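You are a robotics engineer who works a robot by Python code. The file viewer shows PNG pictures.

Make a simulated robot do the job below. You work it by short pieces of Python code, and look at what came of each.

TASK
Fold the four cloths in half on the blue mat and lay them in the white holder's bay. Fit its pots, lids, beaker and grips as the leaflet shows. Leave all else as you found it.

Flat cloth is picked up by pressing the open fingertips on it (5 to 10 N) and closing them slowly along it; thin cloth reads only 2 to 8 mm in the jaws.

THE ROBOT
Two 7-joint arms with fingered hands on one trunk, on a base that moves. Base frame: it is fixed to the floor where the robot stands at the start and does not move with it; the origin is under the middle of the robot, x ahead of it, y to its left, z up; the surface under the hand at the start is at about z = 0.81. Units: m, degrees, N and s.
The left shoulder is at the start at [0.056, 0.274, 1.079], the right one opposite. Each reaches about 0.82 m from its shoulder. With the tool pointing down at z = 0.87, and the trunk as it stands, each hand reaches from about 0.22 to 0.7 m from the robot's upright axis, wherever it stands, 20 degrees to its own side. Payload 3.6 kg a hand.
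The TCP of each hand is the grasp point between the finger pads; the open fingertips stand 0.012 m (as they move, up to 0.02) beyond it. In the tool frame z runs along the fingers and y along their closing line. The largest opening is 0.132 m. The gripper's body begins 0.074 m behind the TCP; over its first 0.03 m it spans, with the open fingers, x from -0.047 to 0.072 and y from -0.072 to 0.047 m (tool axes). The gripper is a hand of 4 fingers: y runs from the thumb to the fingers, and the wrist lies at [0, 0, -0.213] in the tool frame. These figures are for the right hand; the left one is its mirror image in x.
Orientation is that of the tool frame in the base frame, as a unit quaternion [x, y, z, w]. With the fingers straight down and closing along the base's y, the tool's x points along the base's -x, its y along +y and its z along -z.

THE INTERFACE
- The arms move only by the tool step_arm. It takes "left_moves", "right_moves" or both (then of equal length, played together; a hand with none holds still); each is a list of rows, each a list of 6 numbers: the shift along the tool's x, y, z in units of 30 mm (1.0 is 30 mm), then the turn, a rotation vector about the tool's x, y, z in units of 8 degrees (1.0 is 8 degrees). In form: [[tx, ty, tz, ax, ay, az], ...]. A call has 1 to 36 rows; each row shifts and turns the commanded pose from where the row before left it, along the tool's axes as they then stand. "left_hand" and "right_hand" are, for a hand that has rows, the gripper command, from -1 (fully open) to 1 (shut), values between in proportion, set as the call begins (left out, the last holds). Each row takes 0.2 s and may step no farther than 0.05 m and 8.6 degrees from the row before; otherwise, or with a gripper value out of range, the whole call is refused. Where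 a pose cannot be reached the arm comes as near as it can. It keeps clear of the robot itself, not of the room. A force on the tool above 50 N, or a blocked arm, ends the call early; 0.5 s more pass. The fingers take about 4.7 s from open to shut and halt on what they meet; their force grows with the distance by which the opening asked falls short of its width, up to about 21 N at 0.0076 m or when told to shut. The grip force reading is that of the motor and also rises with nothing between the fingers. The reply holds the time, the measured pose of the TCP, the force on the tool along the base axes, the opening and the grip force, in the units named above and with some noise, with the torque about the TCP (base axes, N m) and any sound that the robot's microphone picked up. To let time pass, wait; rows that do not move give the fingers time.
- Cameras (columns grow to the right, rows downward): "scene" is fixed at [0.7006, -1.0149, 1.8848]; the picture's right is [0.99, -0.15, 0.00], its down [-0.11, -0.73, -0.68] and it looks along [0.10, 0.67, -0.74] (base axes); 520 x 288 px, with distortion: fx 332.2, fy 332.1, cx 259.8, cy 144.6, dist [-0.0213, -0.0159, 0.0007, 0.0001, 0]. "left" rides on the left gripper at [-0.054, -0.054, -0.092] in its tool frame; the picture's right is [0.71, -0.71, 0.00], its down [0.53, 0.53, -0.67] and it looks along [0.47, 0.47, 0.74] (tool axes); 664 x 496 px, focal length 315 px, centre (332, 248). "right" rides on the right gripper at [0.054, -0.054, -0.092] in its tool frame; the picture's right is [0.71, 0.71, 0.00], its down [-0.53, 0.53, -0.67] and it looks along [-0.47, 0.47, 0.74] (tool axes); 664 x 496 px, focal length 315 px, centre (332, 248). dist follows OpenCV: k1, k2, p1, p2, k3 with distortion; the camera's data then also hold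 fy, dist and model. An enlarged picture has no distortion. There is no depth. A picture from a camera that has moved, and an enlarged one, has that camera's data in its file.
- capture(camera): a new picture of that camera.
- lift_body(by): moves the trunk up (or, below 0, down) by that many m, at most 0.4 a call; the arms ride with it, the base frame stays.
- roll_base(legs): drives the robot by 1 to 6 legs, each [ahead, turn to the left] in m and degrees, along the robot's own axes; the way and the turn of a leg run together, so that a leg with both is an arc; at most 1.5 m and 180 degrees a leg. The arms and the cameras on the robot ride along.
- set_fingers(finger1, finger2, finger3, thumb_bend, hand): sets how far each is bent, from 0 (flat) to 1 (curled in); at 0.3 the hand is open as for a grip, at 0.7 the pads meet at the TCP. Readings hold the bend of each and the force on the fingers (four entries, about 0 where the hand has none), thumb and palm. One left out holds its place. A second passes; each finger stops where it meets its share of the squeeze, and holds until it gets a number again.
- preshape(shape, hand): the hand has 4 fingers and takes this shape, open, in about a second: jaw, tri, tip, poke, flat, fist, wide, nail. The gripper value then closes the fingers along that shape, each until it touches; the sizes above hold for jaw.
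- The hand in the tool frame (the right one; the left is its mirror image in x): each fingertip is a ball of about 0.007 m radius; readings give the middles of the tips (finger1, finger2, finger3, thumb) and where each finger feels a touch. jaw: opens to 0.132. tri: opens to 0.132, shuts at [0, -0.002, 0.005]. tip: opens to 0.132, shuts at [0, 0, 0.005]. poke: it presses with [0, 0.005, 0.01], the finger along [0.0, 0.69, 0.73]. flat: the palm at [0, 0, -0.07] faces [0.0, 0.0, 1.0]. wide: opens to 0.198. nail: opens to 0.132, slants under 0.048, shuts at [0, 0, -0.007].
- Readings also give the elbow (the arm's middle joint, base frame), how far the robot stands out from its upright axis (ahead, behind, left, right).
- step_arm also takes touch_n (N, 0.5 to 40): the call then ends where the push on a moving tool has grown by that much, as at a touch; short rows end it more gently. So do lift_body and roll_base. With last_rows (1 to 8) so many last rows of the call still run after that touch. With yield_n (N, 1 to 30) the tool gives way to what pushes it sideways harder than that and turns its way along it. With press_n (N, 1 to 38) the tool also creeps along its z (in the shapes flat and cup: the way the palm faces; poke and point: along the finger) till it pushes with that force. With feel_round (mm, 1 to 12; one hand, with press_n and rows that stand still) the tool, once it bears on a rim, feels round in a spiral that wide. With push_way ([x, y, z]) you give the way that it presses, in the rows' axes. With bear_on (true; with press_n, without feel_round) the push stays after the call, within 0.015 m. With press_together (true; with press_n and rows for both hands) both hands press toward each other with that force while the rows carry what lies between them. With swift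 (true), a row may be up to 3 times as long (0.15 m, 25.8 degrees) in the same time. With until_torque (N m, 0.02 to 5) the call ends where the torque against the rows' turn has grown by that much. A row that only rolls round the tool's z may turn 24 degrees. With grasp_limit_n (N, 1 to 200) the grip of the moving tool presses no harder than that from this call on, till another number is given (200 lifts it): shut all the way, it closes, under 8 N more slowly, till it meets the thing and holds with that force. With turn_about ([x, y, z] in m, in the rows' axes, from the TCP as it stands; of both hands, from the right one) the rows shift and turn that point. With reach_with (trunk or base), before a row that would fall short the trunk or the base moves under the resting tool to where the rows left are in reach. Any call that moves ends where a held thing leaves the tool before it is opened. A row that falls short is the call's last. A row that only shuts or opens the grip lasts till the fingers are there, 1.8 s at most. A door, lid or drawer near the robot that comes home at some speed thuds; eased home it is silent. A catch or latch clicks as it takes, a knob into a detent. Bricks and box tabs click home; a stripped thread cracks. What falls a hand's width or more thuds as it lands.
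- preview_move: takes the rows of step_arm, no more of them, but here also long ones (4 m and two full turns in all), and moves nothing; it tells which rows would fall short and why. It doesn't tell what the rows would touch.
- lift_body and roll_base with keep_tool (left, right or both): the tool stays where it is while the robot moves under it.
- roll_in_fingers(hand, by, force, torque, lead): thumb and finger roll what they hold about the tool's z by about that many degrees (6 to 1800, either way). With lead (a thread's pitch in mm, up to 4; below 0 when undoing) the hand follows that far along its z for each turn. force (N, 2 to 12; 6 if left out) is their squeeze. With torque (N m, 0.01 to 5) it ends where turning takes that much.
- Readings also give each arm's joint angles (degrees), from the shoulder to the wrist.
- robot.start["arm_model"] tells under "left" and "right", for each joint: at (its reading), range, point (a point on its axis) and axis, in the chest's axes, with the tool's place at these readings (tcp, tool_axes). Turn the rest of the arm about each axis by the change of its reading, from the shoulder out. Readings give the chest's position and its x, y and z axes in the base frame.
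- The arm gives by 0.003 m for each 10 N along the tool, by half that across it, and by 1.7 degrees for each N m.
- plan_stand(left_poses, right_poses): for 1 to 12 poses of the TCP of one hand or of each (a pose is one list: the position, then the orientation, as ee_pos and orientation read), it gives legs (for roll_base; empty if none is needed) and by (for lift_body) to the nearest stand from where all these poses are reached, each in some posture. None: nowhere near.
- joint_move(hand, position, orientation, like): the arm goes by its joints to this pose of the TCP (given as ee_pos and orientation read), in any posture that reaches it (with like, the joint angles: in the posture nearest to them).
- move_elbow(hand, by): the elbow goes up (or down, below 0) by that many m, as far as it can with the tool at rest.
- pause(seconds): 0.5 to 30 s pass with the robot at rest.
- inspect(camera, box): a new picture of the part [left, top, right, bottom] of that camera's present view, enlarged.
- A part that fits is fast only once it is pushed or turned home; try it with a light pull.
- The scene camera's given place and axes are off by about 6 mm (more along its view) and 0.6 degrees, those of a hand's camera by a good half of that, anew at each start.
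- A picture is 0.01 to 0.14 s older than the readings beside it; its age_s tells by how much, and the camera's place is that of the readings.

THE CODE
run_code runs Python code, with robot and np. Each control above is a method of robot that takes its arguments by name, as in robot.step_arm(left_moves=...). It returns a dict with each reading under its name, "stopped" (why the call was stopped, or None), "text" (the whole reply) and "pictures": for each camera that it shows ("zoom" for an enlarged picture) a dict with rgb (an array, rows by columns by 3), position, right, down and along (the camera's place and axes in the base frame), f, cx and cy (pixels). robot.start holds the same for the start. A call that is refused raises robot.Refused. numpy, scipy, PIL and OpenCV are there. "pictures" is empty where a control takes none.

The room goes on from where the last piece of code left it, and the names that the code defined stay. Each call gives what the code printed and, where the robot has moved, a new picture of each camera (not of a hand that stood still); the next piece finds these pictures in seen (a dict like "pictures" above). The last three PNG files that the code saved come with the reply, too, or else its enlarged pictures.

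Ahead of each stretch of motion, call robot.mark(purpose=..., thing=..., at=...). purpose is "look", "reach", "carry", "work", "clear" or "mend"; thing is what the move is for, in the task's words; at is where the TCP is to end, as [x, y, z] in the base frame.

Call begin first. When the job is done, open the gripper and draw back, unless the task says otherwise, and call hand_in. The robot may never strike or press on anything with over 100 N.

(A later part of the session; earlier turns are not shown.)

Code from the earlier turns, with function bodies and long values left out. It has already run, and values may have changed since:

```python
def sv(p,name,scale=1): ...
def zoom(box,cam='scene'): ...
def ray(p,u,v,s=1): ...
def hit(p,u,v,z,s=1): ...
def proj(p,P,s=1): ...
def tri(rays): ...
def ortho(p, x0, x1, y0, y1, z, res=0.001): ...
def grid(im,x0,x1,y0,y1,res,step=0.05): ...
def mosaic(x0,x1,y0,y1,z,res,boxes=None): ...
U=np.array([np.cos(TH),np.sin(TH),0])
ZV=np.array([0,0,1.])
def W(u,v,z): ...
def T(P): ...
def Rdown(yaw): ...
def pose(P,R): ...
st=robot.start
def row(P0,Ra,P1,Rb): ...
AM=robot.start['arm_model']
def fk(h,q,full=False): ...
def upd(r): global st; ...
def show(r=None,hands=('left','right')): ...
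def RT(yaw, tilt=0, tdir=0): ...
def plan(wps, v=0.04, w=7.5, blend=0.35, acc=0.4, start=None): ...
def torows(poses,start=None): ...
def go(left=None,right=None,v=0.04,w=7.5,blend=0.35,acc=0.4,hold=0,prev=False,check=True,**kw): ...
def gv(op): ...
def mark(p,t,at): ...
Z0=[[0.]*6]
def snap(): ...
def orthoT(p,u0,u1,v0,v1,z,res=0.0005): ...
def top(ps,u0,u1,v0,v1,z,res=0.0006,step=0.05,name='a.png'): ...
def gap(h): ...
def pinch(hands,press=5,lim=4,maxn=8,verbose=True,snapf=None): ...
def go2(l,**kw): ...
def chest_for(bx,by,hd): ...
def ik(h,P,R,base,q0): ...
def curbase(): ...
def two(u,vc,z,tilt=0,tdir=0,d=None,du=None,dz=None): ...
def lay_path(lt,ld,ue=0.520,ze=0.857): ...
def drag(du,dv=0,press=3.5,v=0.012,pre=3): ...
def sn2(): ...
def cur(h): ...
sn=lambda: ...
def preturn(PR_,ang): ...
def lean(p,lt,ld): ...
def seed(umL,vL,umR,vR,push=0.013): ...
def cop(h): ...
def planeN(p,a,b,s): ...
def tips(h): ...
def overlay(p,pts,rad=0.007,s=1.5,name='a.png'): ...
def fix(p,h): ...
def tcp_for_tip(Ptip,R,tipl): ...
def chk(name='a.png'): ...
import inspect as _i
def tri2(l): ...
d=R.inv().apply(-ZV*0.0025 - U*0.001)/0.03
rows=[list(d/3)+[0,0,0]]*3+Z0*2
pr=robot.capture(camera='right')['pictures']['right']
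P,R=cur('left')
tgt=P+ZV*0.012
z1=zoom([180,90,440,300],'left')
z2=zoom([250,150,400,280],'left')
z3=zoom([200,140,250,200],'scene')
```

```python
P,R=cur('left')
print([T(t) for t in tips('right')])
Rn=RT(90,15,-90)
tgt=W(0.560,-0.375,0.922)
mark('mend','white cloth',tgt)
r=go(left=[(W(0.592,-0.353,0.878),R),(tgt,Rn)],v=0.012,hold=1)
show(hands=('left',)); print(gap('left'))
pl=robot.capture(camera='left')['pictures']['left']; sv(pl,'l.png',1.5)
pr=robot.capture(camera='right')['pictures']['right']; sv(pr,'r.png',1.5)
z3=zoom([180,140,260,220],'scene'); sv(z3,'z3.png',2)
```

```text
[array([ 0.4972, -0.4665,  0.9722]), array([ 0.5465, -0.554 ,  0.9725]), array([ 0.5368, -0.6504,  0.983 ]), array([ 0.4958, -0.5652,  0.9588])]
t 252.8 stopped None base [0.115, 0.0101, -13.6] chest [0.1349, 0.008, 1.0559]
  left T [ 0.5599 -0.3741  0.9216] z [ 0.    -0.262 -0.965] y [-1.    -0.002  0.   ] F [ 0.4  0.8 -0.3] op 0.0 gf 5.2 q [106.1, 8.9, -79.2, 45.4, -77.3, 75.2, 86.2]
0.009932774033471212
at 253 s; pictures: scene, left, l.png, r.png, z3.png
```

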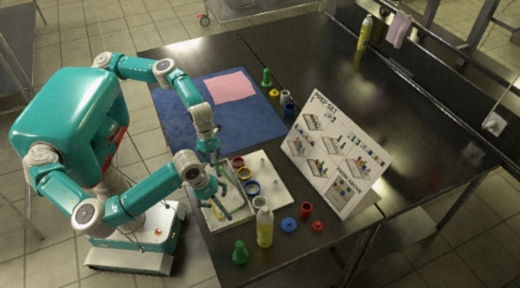

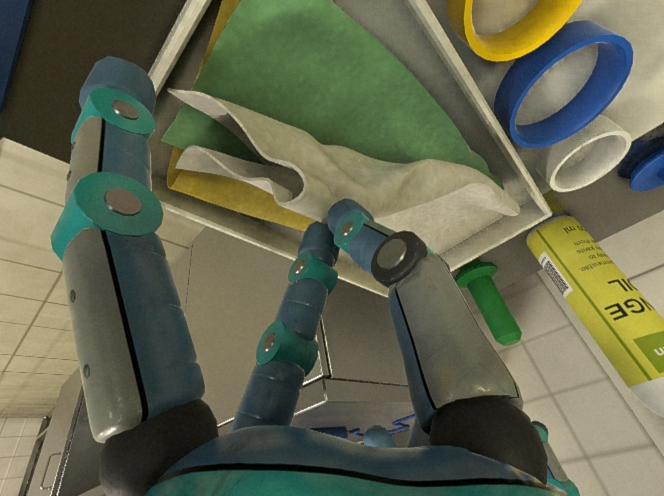

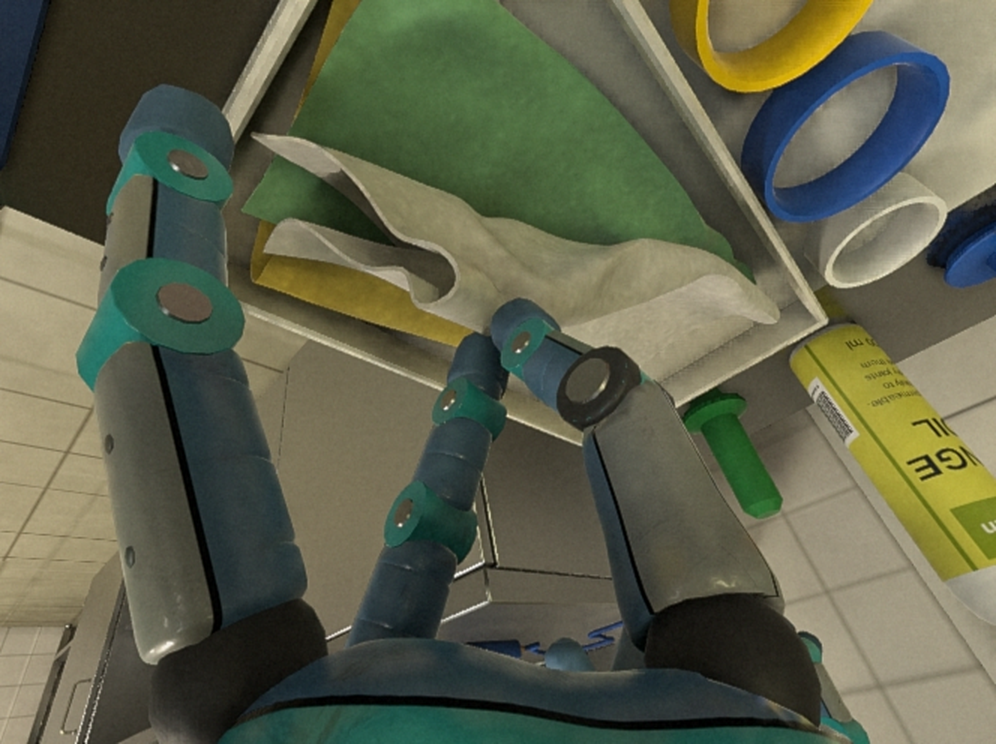

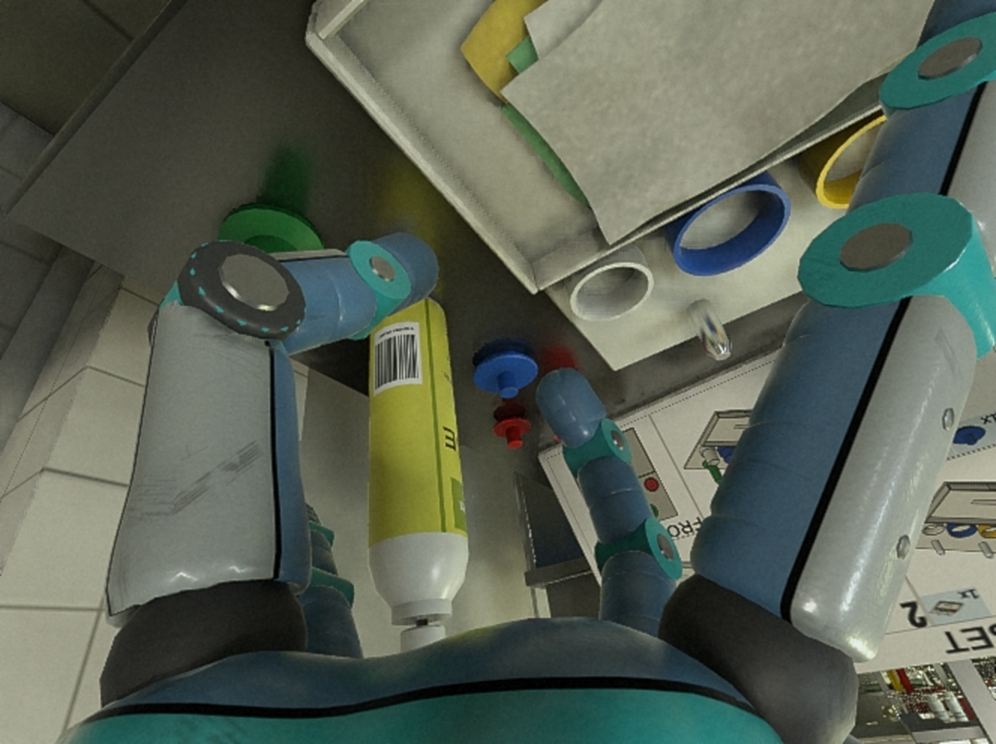

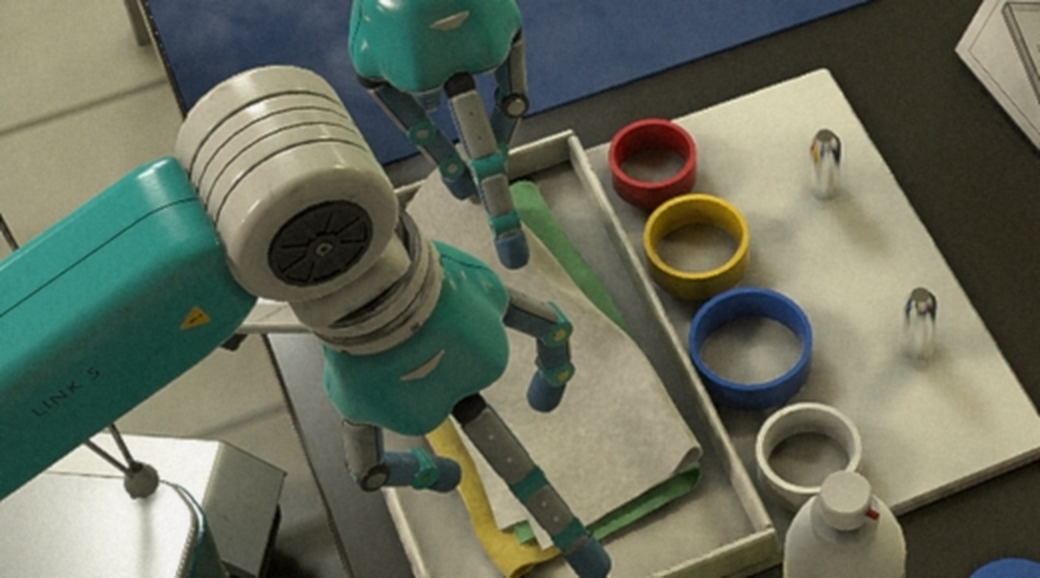

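```python
M=tips('left')[[1,3]].mean(0); print(T(M))
a=fix(pl,'left')
for n,px in dict(bottom=(252,134),top=(265,250),greencorner=(243,210),yellowcorner=(252,280)).items():
    print(n,[(T(hit(a,*px,z,s=1.5)).round(3).tolist(),round(float(np.linalg.norm(hit(a,*px,z,s=1.5)-M)),3)) for z in (0.824,0.832,0.84,0.85)])
z1=zoom([140,50,340,240],'left'); sv(z1,'z1.png',1.5)
```

```text
[ 0.5622 -0.3769  0.913 ]
bottom [([0.526, -0.318, 0.824], 0.113), ([0.53, -0.317, 0.832], 0.106), ([0.534, -0.316, 0.84], 0.099), ([0.539, -0.315, 0.85], 0.091)]
top [([0.484, -0.341, 0.824], 0.123), ([0.491, -0.339, 0.832], 0.114), ([0.497, -0.337, 0.84], 0.106), ([0.504, -0.335, 0.85], 0.095)]
greencorner [([0.497, -0.327, 0.824], 0.121), ([0.502, -0.326, 0.832], 0.113), ([0.508, -0.325, 0.84], 0.105), ([0.515, -0.323, 0.85], 0.095)]
yellowcorner [([0.467, -0.344, 0.824], 0.134), ([0.474, -0.342, 0.832], 0.125), ([0.481, -0.34, 0.84], 0.115), ([0.489, -0.337, 0.85], 0.104)]
at 253 s; pictures: z1.png
```

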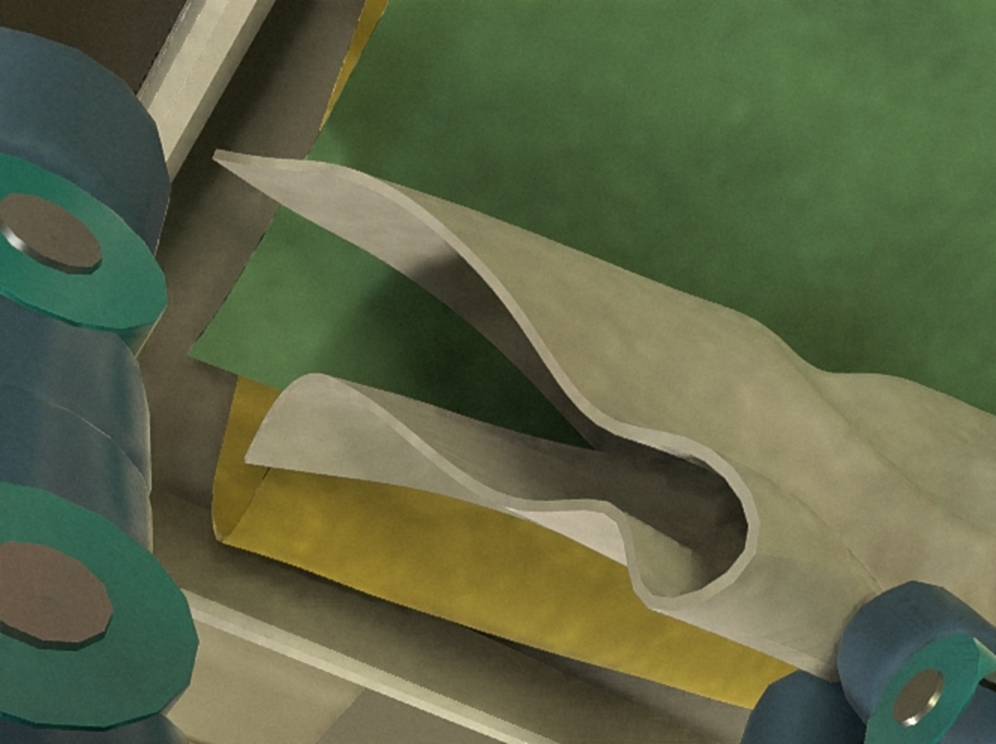

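```python
tgt=W(0.525,-0.380,0.940)
mark('mend','white cloth',tgt)
r=go(left=[(W(0.552,-0.378,0.936),RT(90,15,-90)),(tgt,RT(90,15,-85))],v=0.012,hold=1)
show(hands=('left',)); print(gap('left'))
pl=robot.capture(camera='left')['pictures']['left']; sv(pl,'l.png',1.5)
pr=robot.capture(camera='right')['pictures']['right']; sv(pr,'r.png',1.5)
z1=zoom([140,30,400,260],'left'); sv(z1,'z1.png',1.5)
```

```text
t 254.2 stopped None base [0.115, 0.0101, -13.6] chest [0.1347, 0.0079, 1.0559]
  left T [ 0.5252 -0.3806  0.9398] z [ 0.018 -0.258 -0.966] y [-1.    -0.001 -0.018] F [0.9 0.5 0. ] op 0.0 gf 5.6 q [109.1, 8.5, -79.2, 50.3, -77.5, 75.7, 92.6]
0.009932774033471212
at 255 s; pictures: scene, left, l.png, r.png, z1.png
```

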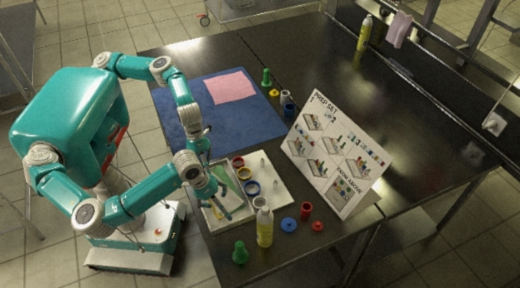

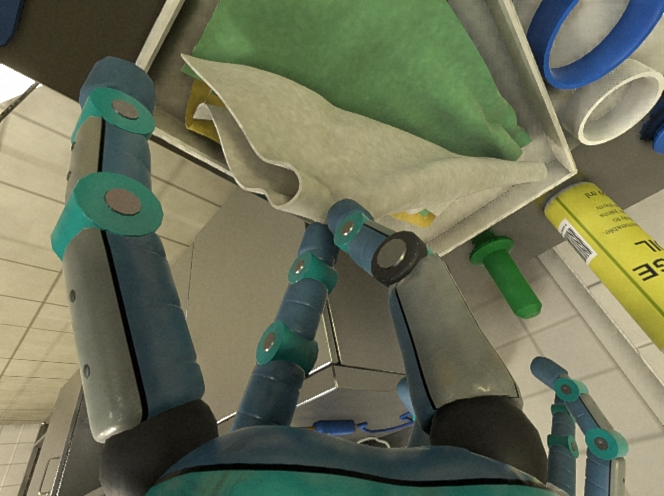

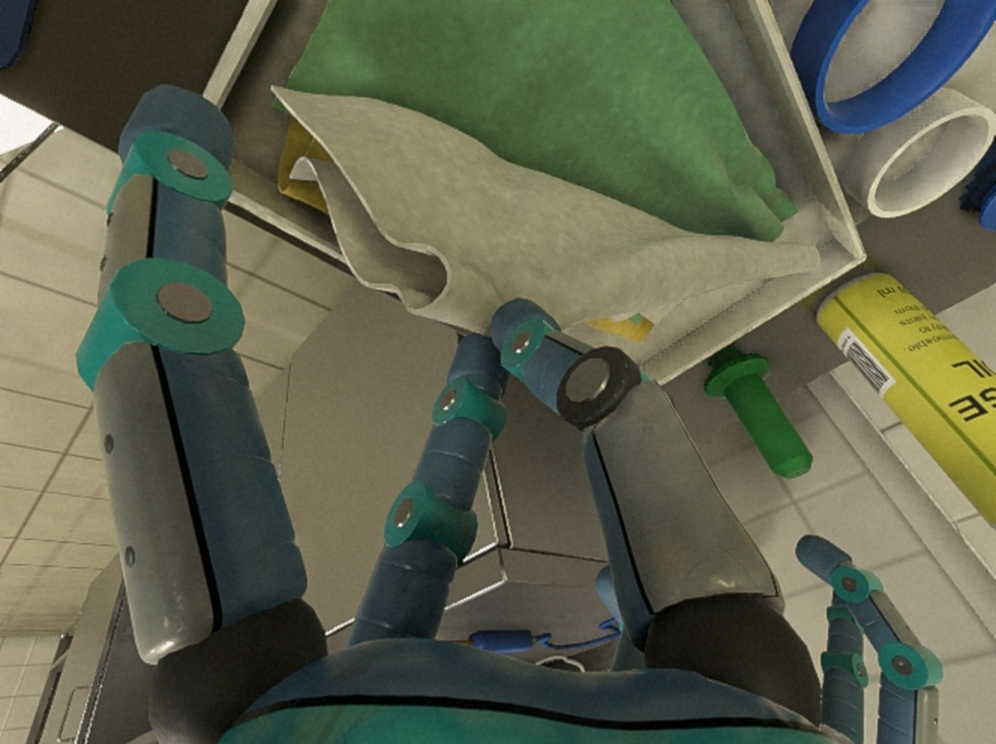

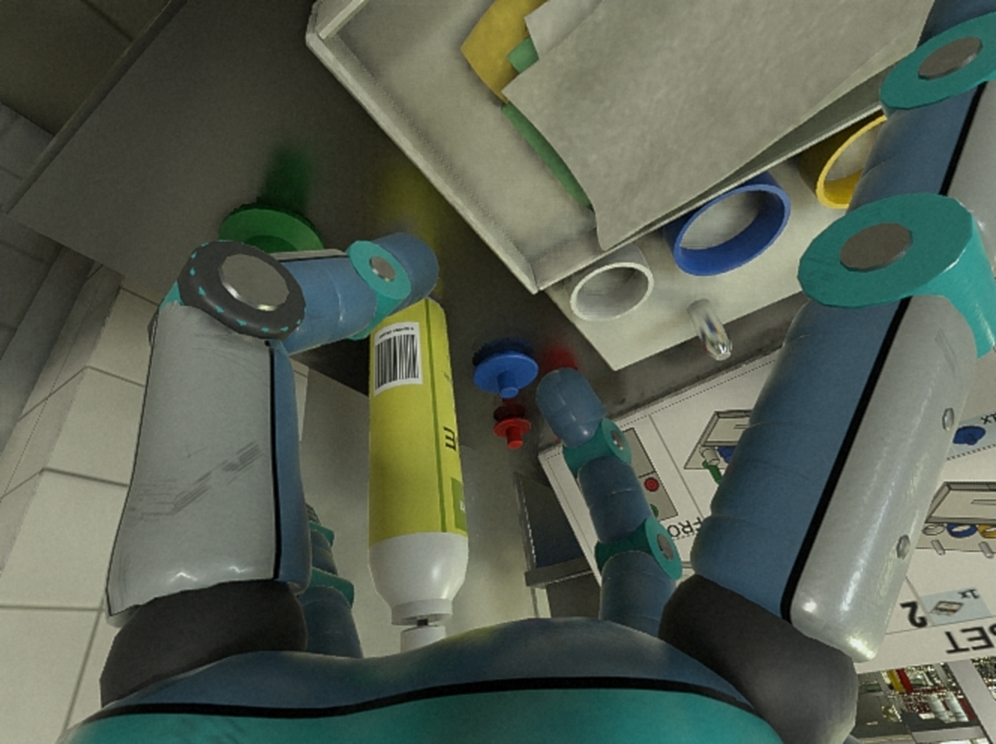

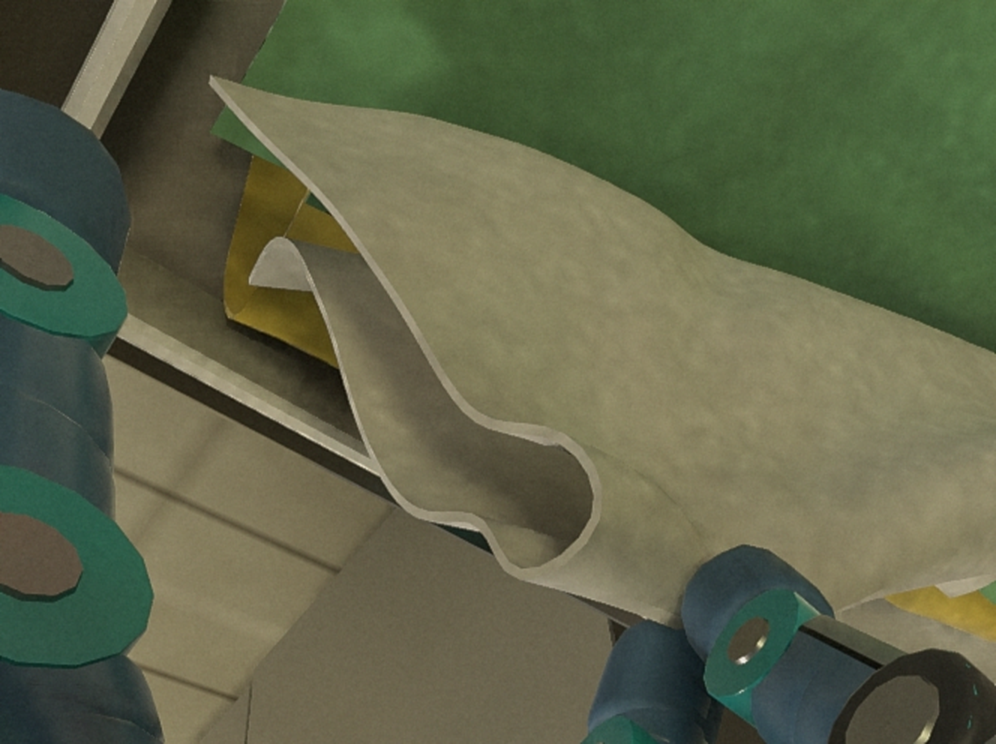

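```python
M=tips('left')[[1,3]].mean(0); print(T(M))
a=fix(z1,'left')
for n,px in dict(bottom=(212,78),top=(250,284),greencorner=(212,132),yellowcorner=(228,315)).items():
    print(n,[(T(hit(a,*px,z,s=1.5)).round(3).tolist(),round(float(np.linalg.norm(hit(a,*px,z,s=1.5)-M)),3)) for z in (0.824,0.832,0.84,0.85)])
```

```text
[ 0.5276 -0.3833  0.9312]
bottom [([0.505, -0.323, 0.824], 0.125), ([0.508, -0.322, 0.832], 0.118), ([0.511, -0.321, 0.84], 0.111), ([0.515, -0.321, 0.85], 0.103)]
top [([0.477, -0.344, 0.824], 0.125), ([0.482, -0.342, 0.832], 0.117), ([0.486, -0.34, 0.84], 0.109), ([0.491, -0.338, 0.85], 0.1)]
greencorner [([0.497, -0.327, 0.824], 0.125), ([0.501, -0.326, 0.832], 0.118), ([0.504, -0.325, 0.84], 0.111), ([0.509, -0.324, 0.85], 0.102)]
yellowcorner [([0.469, -0.344, 0.824], 0.128), ([0.474, -0.342, 0.832], 0.12), ([0.479, -0.34, 0.84], 0.112), ([0.484, -0.338, 0.85], 0.102)]
at 255 s; pictures: none, as the robot has not moved
```

```python
tgt=W(0.614,-0.349,0.857)
mark('mend','white cloth',tgt)
r=go(left=[(W(0.528,-0.372,0.922),RT(90,15,-82)),(W(0.572,-0.359,0.896),RT(90,16,-70)),(W(0.600,-0.352,0.872),RT(90,17,-60)),(tgt,RT(90,17,-55))],v=0.012,hold=1)
show(hands=('left',)); print(gap('left'))
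pl=robot.capture(camera='left')['pictures']['left']; sv(pl,'l.png',1.5)
pr=robot.capture(camera='right')['pictures']['right']
top([fix(pl,'left'),pr],0.45,0.70,-0.62,-0.27,0.830,res=0.0005,step=0.025,name='a.png')
z3=zoom([180,140,260,220],'scene'); sv(z3,'z3.png',2)
```

```text
t 257.7 stopped None base [0.115, 0.0101, -13.6] chest [0.1348, 0.0079, 1.0559]
  left T [ 0.6144 -0.3491  0.8575] z [ 0.17  -0.239 -0.956] y [-0.985 -0.02  -0.17 ] F [1.1 0.4 0.1] op 0.0 gf 6.2 q [101.3, 12.6, -87.1, 52.0, -86.5, 67.4, 89.5]
0.009932774033471212
at 258 s; pictures: scene, left, l.png, a.png, z3.png
```

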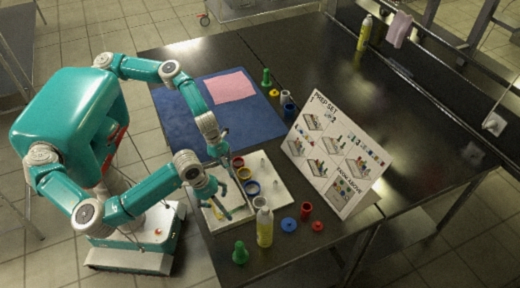

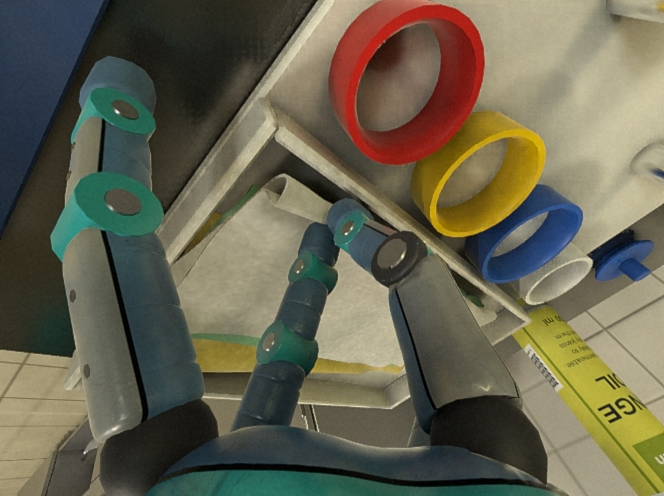

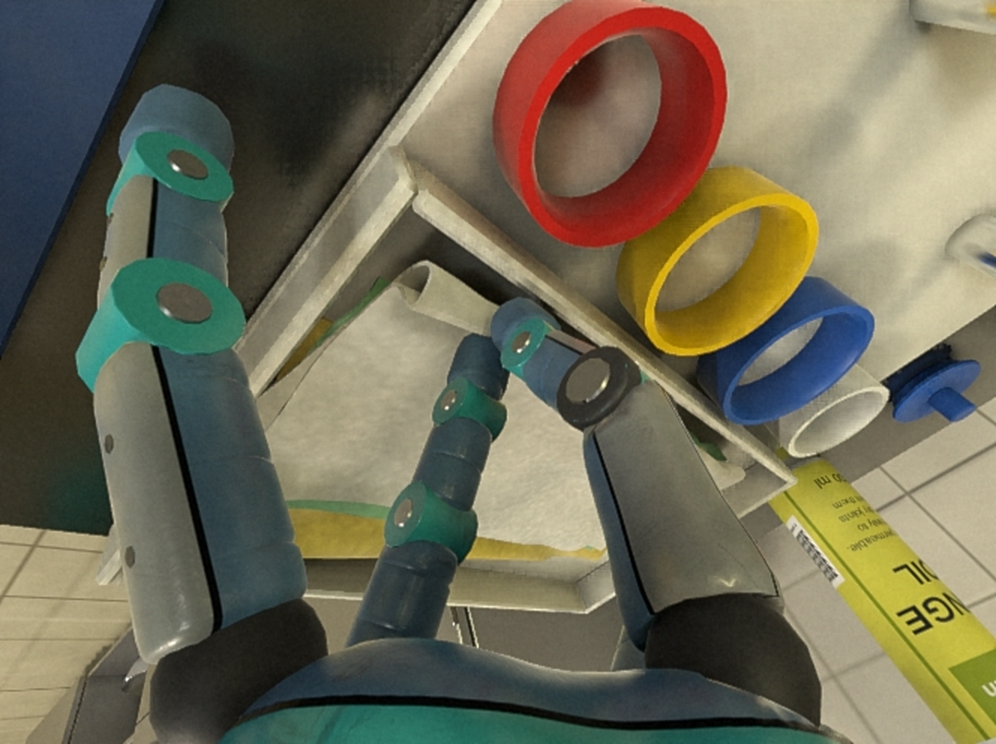

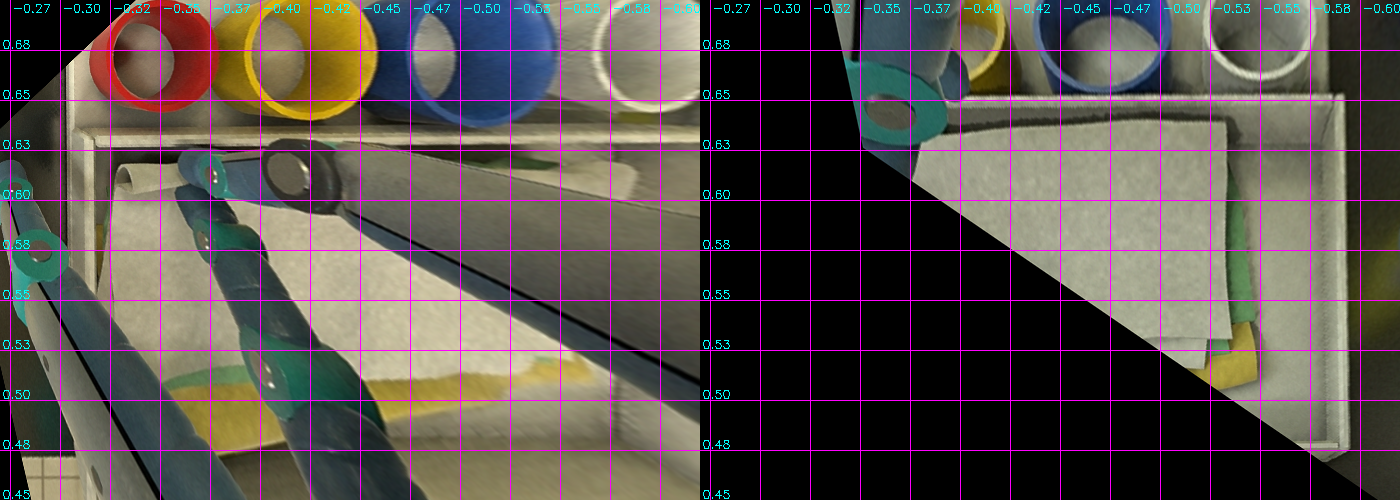

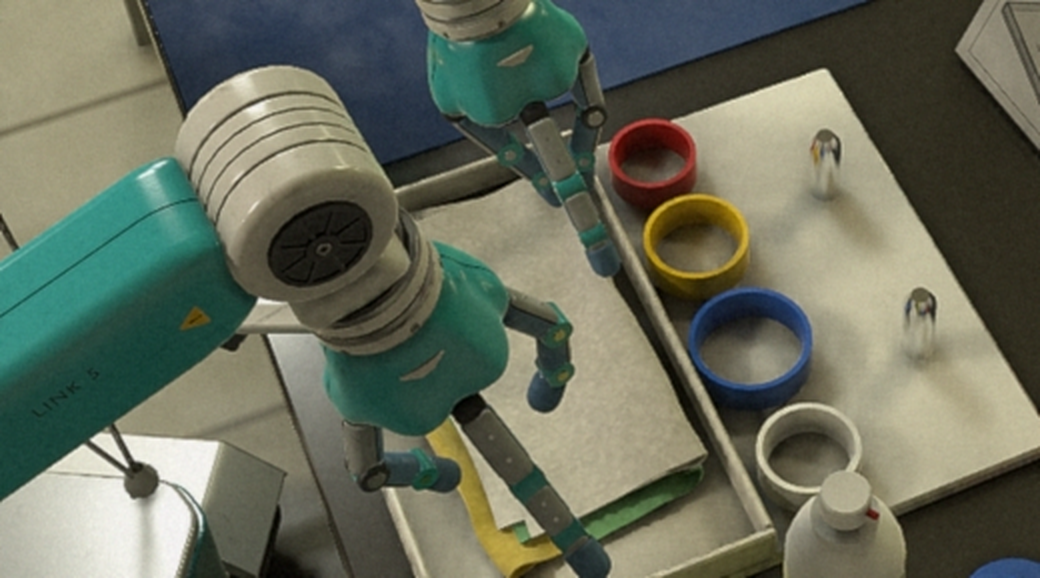

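```python
P,R=cur('left')
tgt=W(0.575,-0.325,0.965)
mark('clear','white cloth',tgt)
r=upd(robot.step_arm(left_moves=Z0,left_hand=gv(0.018)))
print(gap('left'),st['left_force'],st['left_finger forces'])
r=go(left=[(P+ZV*0.035,R),(tgt,RT(90,15,-30))],v=0.025,left_hand=gv(0.03))
show(hands=('left',))
pl=robot.capture(camera='left')['pictures']['left']; sv(pl,'l.png',1.5)
pr=robot.capture(camera='right')['pictures']['right']
top([fix(pl,'left'),pr],0.45,0.70,-0.62,-0.27,0.830,res=0.0005,step=0.025,name='a.png')
z3=zoom([180,140,260,220],'scene'); sv(z3,'z3.png',2)
```

```text
0.03260276061930953 [1.0, 0.8, 0.2] [0.1, 0.0, 0.0, 0.0, 0.0, 0.0]
t 260.6 stopped None base [0.115, 0.0101, -13.6] chest [0.1348, 0.0081, 1.0559]
  left T [ 0.5743 -0.3246  0.9655] z [ 0.228 -0.132 -0.965] y [-0.973 -0.019 -0.228] F [ 1.7  0.4 -0.1] op 0.0313 gf 0.0 q [113.5, 16.6, -84.7, 60.8, -82.0, 81.6, 96.3]
at 261 s; pictures: scene, left, l.png, a.png, z3.png
```

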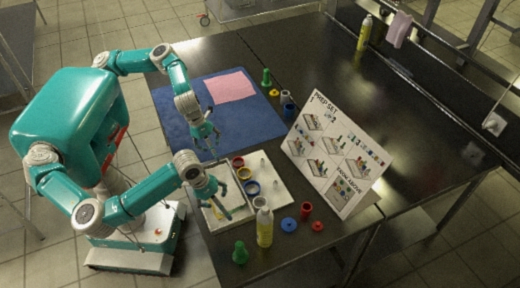

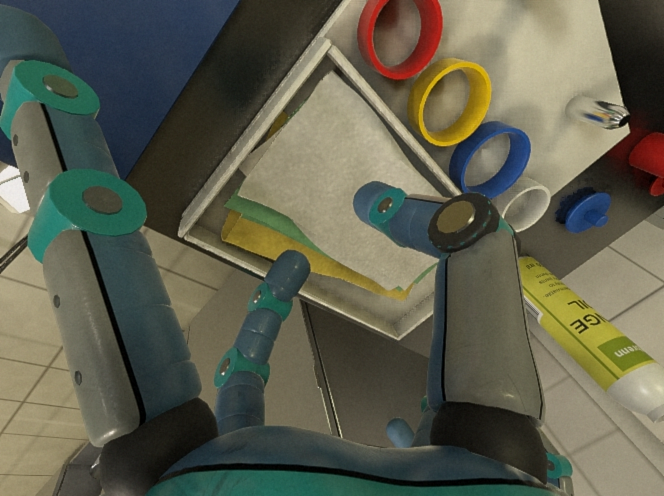

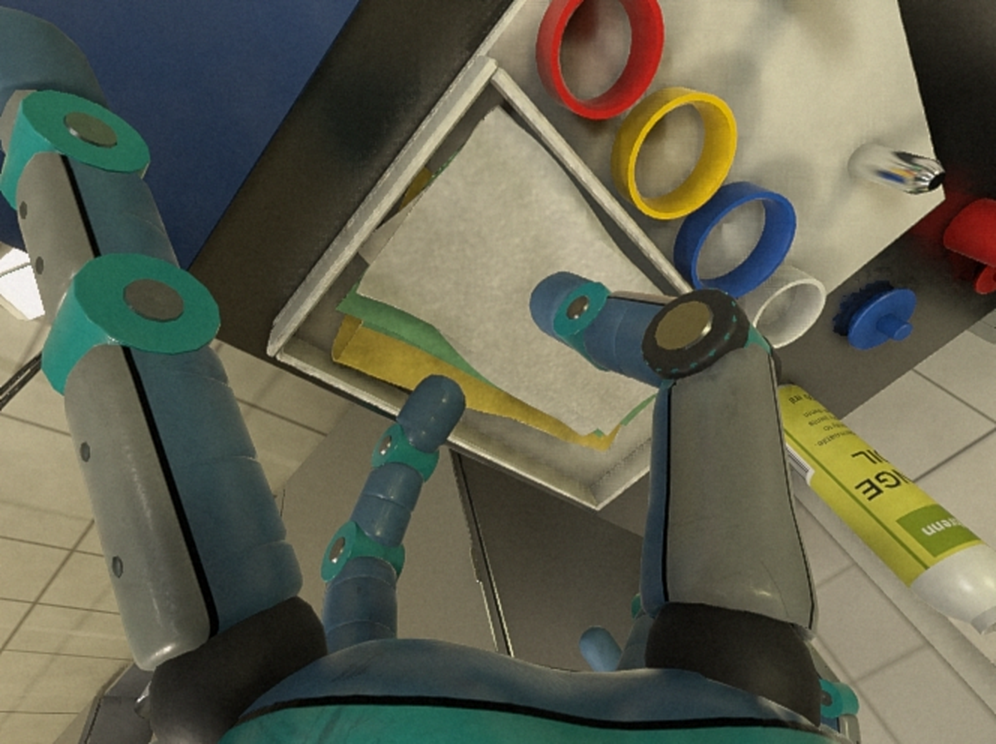

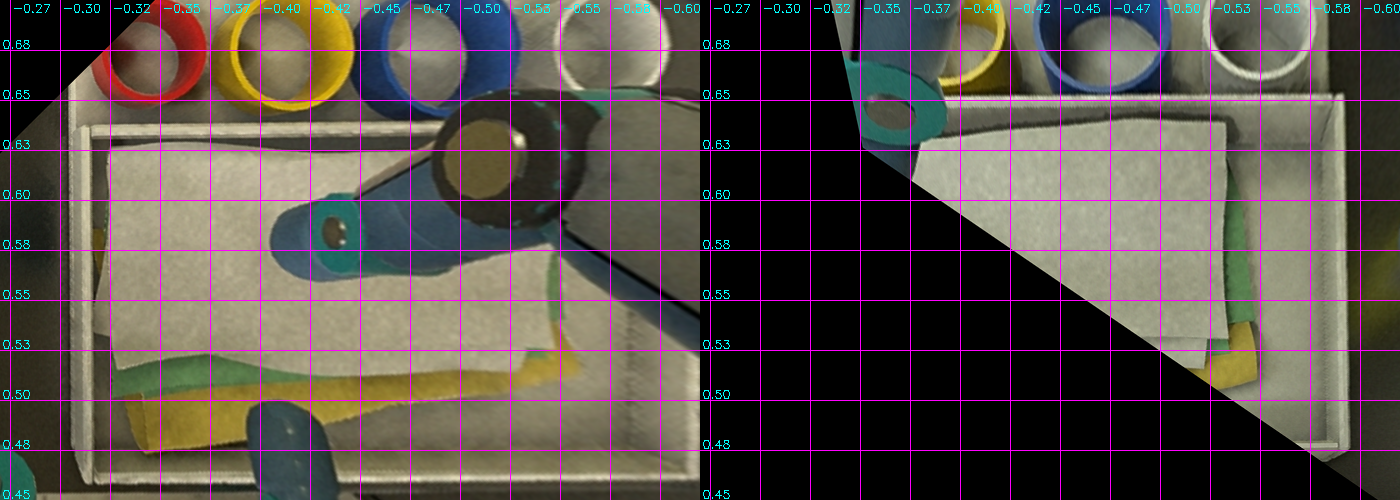

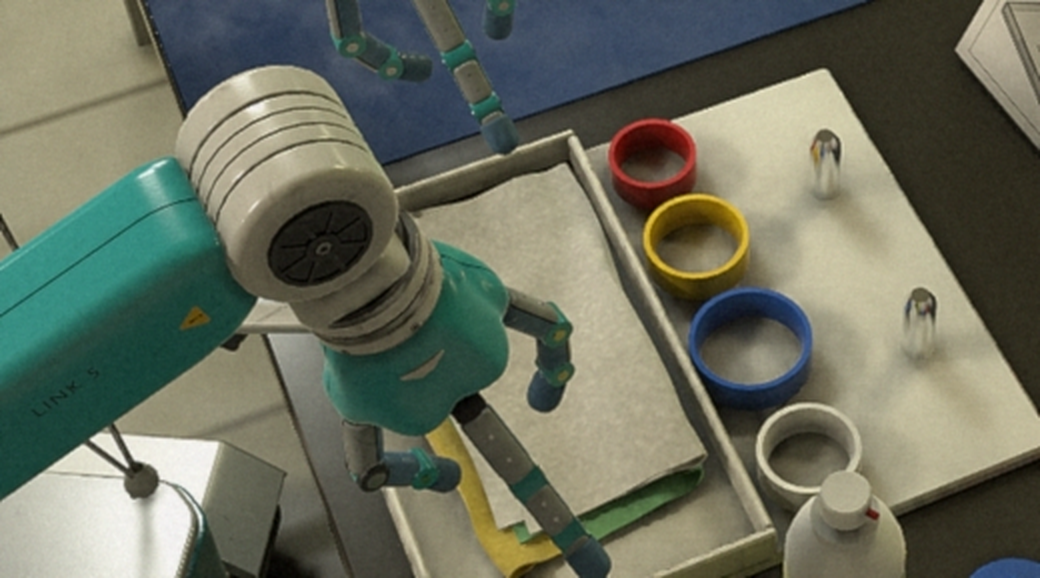

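```python
import types
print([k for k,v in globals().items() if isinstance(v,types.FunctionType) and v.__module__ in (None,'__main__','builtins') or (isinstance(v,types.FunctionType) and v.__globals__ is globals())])
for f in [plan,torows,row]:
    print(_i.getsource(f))
Hw=dict(l=pl,r=pr,z=z3)
zp=zoom([190,55,270,115],'scene'); top([zp],0.66,0.98,0.02,0.33,0.815,res=0.0005,step=0.025,name='a.png')
print(curbase(), T([curbase()[0],curbase()[1],0]))
```

```text
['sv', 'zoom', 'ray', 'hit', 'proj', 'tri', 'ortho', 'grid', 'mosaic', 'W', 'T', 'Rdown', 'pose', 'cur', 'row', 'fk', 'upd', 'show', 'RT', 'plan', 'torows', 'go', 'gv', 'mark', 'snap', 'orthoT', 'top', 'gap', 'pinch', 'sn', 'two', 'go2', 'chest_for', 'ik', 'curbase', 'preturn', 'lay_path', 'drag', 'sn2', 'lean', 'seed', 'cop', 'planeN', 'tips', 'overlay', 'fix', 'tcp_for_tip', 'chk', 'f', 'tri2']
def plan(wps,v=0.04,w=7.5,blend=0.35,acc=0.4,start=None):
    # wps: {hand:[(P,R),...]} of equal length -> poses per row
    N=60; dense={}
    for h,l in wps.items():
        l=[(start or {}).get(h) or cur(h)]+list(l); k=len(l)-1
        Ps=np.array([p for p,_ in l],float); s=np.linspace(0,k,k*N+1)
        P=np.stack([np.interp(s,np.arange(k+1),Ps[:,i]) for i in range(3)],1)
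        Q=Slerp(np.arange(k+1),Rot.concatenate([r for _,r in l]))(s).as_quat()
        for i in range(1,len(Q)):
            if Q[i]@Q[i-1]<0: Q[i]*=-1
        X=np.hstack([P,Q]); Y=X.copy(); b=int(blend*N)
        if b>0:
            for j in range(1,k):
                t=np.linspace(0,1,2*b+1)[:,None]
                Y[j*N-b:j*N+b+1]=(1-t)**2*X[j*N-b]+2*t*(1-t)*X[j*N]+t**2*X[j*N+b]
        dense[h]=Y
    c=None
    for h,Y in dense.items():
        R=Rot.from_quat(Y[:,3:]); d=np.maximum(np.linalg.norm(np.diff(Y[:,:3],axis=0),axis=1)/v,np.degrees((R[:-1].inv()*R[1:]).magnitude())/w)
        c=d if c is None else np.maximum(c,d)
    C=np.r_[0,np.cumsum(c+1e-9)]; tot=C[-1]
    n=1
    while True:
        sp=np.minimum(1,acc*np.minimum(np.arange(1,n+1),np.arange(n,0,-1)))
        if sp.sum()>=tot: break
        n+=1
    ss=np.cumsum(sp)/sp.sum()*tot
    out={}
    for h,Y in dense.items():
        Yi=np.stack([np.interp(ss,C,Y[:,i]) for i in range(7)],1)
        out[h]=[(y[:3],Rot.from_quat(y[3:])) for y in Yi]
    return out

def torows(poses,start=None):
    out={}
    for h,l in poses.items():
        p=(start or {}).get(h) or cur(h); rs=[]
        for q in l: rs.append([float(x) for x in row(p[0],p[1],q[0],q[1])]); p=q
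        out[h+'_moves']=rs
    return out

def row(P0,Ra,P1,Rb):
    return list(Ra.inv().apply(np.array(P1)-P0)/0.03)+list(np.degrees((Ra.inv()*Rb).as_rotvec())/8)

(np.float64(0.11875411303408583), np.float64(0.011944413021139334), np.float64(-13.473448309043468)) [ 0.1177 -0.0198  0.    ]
at 261 s; pictures: a.png
```

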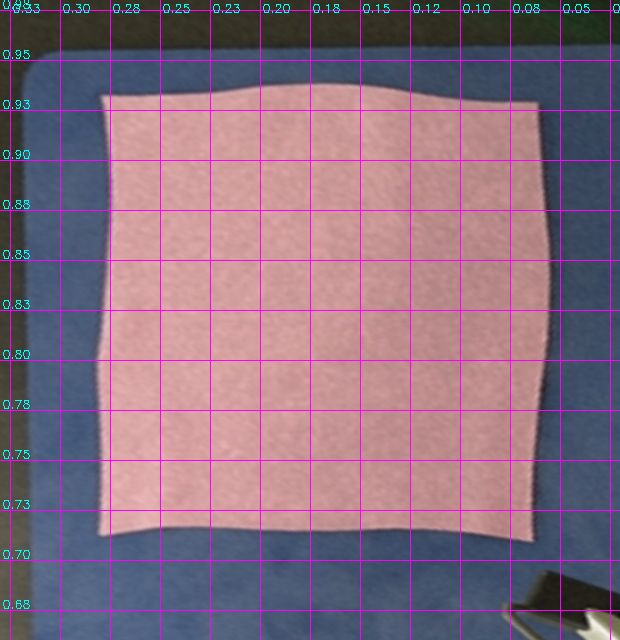

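```python
b=curbase(); hd=np.radians(b[2]); piv=np.array([b[0],b[1]])+0.045*np.array([np.cos(hd),np.sin(hd)])-np.array([0.005,0.001])
ql=np.array(st['left_joint angles']); qr=np.array(st['right_joint angles'])
OP=0.056
def dragpose(h,u,v,z,tilt,tdir,YA):
    R=RT((90 if h=='left' else -90)+YA,tilt,tdir); tl=np.array([0,0.035,0.004]) if h=='left' else np.array([0,-0.035,0.004])
    return (W(u,v,z)-R.apply(tl),R)
for H in (29.5,33,36):
    base=(*(piv-0.045*np.array([np.cos(np.radians(H)),np.sin(np.radians(H))])),H)
    print('heading',H,T([base[0],base[1],0]))
    for tilt,td in ((30,0),(30,12),(36,12)):
        for h,v,q0 in (('left',0.261,ql),('right',0.085,qr)):
            q,e,ea=ik(h,*dragpose(h,0.733,v,0.821,tilt,td,8),base,q0); print('  drag',tilt,td,h,q.round(0),round(e,1),round(ea,1))
    for um,vc in ((0.62,0.173),(0.60,0.14),(0.585,0.12)):
        for h,v,q0 in (('left',vc+0.09,ql),('right',vc-0.09,qr)):
            q,e,ea=ik(h,W(um,v,0.825),RT((90 if h=='left' else -90)+6),base,q0); print('  pinch',um,vc,h,q.round(0),round(e,1),round(ea,1))
print(AM['left']['range'],AM['right']['range'])
```

```text
heading 29.5 [ 0.1084 -0.0522  0.    ]
  drag 30 0 left [ 93.  33. -90.  54. -93.  51.  39.] 0.0 0.0
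  drag 30 0 right [ 89.   8. -66.  43.  52. -78.  60.] 0.0 0.0
  drag 30 12 left [ 95.  30. -94.  54. -96.  54.  43.] 0.0 0.0
  drag 30 12 right [ 86.  13. -62.  51.  50. -76.  62.] 0.0 0.0
  drag 36 12 left [  97.   34.  -99.   63. -104.   48.   55.] 0.0 0.0
  drag 36 12 right [ 84.  16. -65.  60.  45. -75.  69.] 0.0 0.0
  pinch 0.62 0.173 left [ 92.  41. -87.  70. -81.  79.  38.] 0.0 0.0
  pinch 0.62 0.173 right [ 86.  13. -62.  59.  76. -95.  69.] 0.0 0.0
  pinch 0.6 0.14 left [ 93.  41. -88.  78. -81.  78.  46.] 0.0 0.0
  pinch 0.6 0.14 right [ 83.  20. -63.  74.  78. -95.  76.] 0.0 0.0
  pinch 0.585 0.12 left [ 94.  41. -88.  83. -81.  77.  51.] 0.0 0.0
  pinch 0.585 0.12 right [ 81.  25. -64.  83.  79. -95.  80.] 0.0 0.0
heading 33 [ 0.1092 -0.0548  0.    ]
  drag 30 0 left [ 93.  25. -88.  45. -90.  52.  32.] 0.0 0.0
  drag 30 0 right [ 86.  14. -64.  52.  49. -81.  64.] 0.0 0.0
  drag 30 12 left [ 95.  23. -92.  44. -93.  54.  36.] 0.0 0.0
  drag 30 12 right [ 85.  20. -66.  59.  53. -77.  67.] 0.0 0.0
  drag 36 12 left [  97.   27.  -97.   55. -101.   48.   49.] 0.0 0.0
  drag 36 12 right [ 83.  22. -67.  66.  46. -76.  73.] 0.0 0.0
  pinch 0.62 0.173 left [ 93.  34. -87.  63. -81.  80.  35.] 0.0 0.0
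  pinch 0.62 0.173 right [ 83.  18. -62.  66.  76. -95.  73.] 0.0 0.0
  pinch 0.6 0.14 left [ 94.  35. -87.  72. -81.  79.  43.] 0.0 0.0
  pinch 0.6 0.14 right [ 81.  25. -64.  80.  79. -95.  80.] 0.0 0.0
  pinch 0.585 0.12 left [ 95.  36. -88.  77. -81.  78.  48.] 0.0 0.0
  pinch 0.585 0.12 right [ 78.  28. -62.  88.  78. -97.  83.] 0.0 0.0
heading 36 [ 0.11  -0.057  0.   ]
  drag 30 0 left [ 93.  18. -86.  34. -88.  53.  24.] 0.0 0.0
  drag 30 0 right [ 83.  19. -62.  59.  47. -85.  67.] 0.0 0.0
  drag 30 12 left [ 95.  15. -90.  33. -91.  55.  29.] 0.0 0.0
  drag 30 12 right [ 80.  23. -60.  65.  48. -81.  68.] 0.0 0.0
  drag 36 12 left [ 97.  21. -96.  48. -98.  48.  43.] 0.0 0.0
  drag 36 12 right [ 78.  25. -61.  72.  41. -81.  73.] 0.0 0.0
  pinch 0.62 0.173 left [ 94.  29. -86.  57. -81.  81.  31.] 0.0 0.0
  pinch 0.62 0.173 right [ 83.  23. -64.  71.  79. -94.  77.] 0.0 0.0
  pinch 0.6 0.14 left [ 95.  30. -87.  66. -81.  79.  39.] 0.0 0.0
  pinch 0.6 0.14 right [ 77.  28. -59.  84.  76. -99.  82.] 0.0 0.0
  pinch 0.585 0.12 left [ 95.  31. -87.  72. -81.  79.  45.] 0.0 0.0
  pinch 0.585 0.12 right [ 75.  31. -59.  92.  77. -99.  86.] 0.0 0.0
[[-66.0, 170.0], [-23.0, 147.0], [-147.0, 147.0], [2.0, 144.0], [-164.0, 164.0], [-115.0, 115.0], [-172.0, 172.0]] [[-66.0, 170.0], [-23.0, 147.0], [-147.0, 147.0], [2.0, 144.0], [-164.0, 164.0], [-115.0, 115.0], [-172.0, 172.0]]
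at 261 s; pictures: none, as the robot has not moved
```

```python
YA=6; ANG=43.5
DL=lambda u,v,z: dragpose('left',u,v,z,30,6,YA); DR=lambda u,v,z: dragpose('right',u,v,z,30,6,YA)
pL=preturn(DL(0.733,0.263,0.90),ANG); pR=preturn(DR(0.733,0.083,0.90),ANG)
print(T(pL[0]),T(pR[0]))
go(left=[pL],right=[pR],prev=True)
mark('reach','pink cloth',DL(0.733,0.263,0.90)[0])
r=go(left=[pL],right=[pR],left_hand=gv(OP),right_hand=gv(OP))
r=upd(robot.roll_base(legs=[[-0.02,ANG]]))
show(); print(curbase(),T([curbase()[0],curbase()[1],0]))
pl=robot.capture(camera='left')['pictures']['left']; pr=robot.capture(camera='right')['pictures']['right']
top([fix(pl,'left'),pr],0.66,0.98,0.02,0.33,0.815,res=0.0005,step=0.025,name='a.png')
```

```text
[ 0.8069 -0.2342  0.921 ] [ 0.683  -0.3648  0.921 ]
9 rows: every row is in reach
t 266.1 stopped None base [0.1177, -0.0299, 30.2] chest [0.1326, -0.0205, 1.0558]
  left T [0.7523 0.2644 0.9198] z [ 0.495  0.055 -0.867] y [-0.862 -0.098 -0.498] F [1.5 2.3 0.3] op 0.0567 gf 0.0 q [99.2, 34.7, -87.1, 55.7, -92.5, 60.3, 36.5]
  right T [0.7522 0.0847 0.9205] z [ 0.498  0.054 -0.866] y [0.86  0.097 0.501] F [0.3 0.3 0. ] op 0.0561 gf 0.0 q [93.3, 14.9, -61.4, 52.5, 54.6, -84.3, 63.0]
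(np.float64(0.11836047180570626), np.float64(-0.028835816504933023), np.float64(30.344696118912648)) [ 0.1066 -0.059   0.    ]
at 266 s; pictures: scene, right, left, a.png
```

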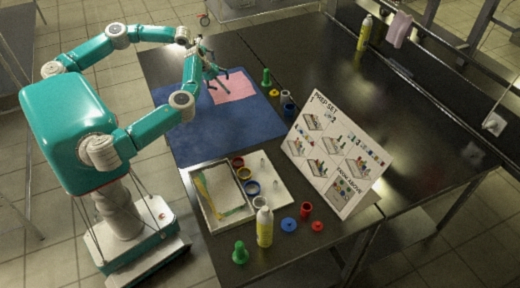

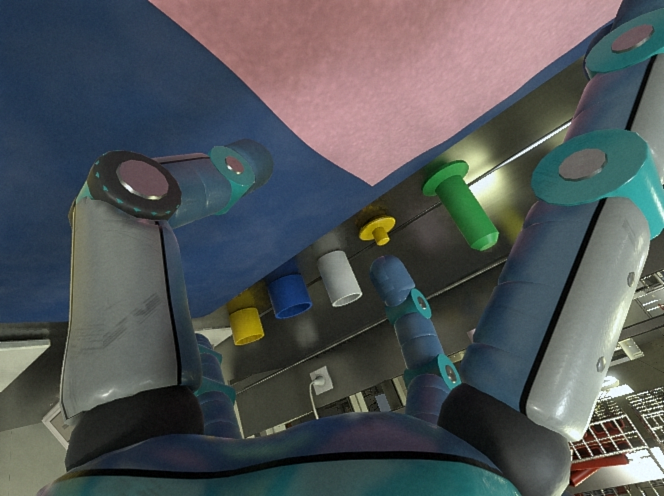

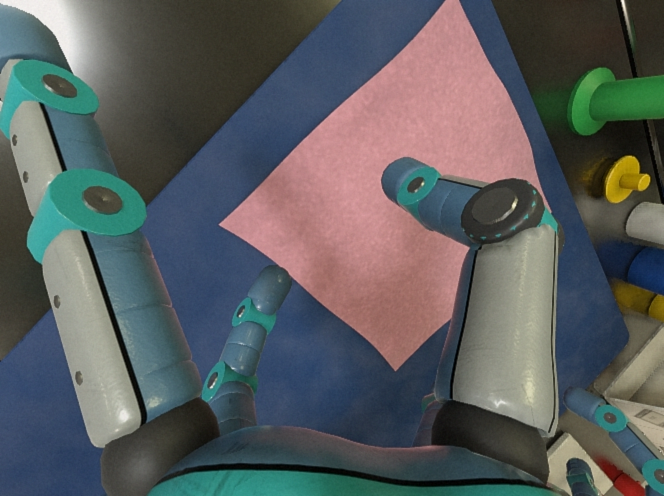

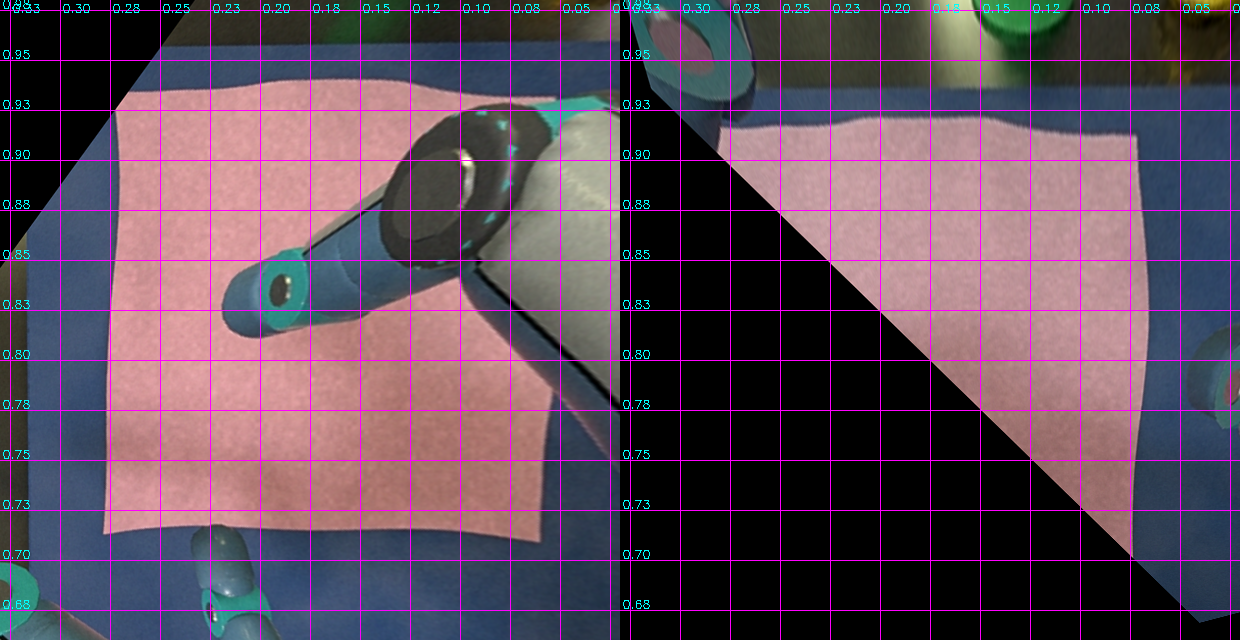

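```python
K1=dict(l=pl,r=pr)
F0={h:np.array(st[h+'_force']) for h in ('left','right')}
mark('reach','pink cloth',DL(0.733,0.259,0.821)[0])
r=go(left=[DL(0.733,0.259,0.829)],right=[DR(0.732,0.079,0.826)],v=0.03)
F0={h:np.array(st[h+'_force']) for h in ('left','right')}
r=go(left=[DL(0.733,0.259,0.8205)],right=[DR(0.732,0.079,0.8175)],v=0.003,acc=1,hold=2,touch_n=4,check=False)
def rep():
    print([ (h,T(tips(h)[1 if h=='left' else 3]).round(4).tolist(),T(np.array(st[h+'_force'])-F0[h]).round(1).tolist(),st[h+'_finger forces']) for h in ('left','right')])
rep()
```

```text
[('left', [0.7341, 0.2587, 0.8209], [-0.5, -0.8, 1.3], [0.1, 0.0, 0.0, 0.0, 0.0, 0.0]), ('right', [0.7326, 0.0795, 0.8175], [0.0, -0.7, 1.2], [0.1, 0.1, 0.0, 0.1, 0.1, 0.0])]
at 269 s; pictures: scene, right, left
```

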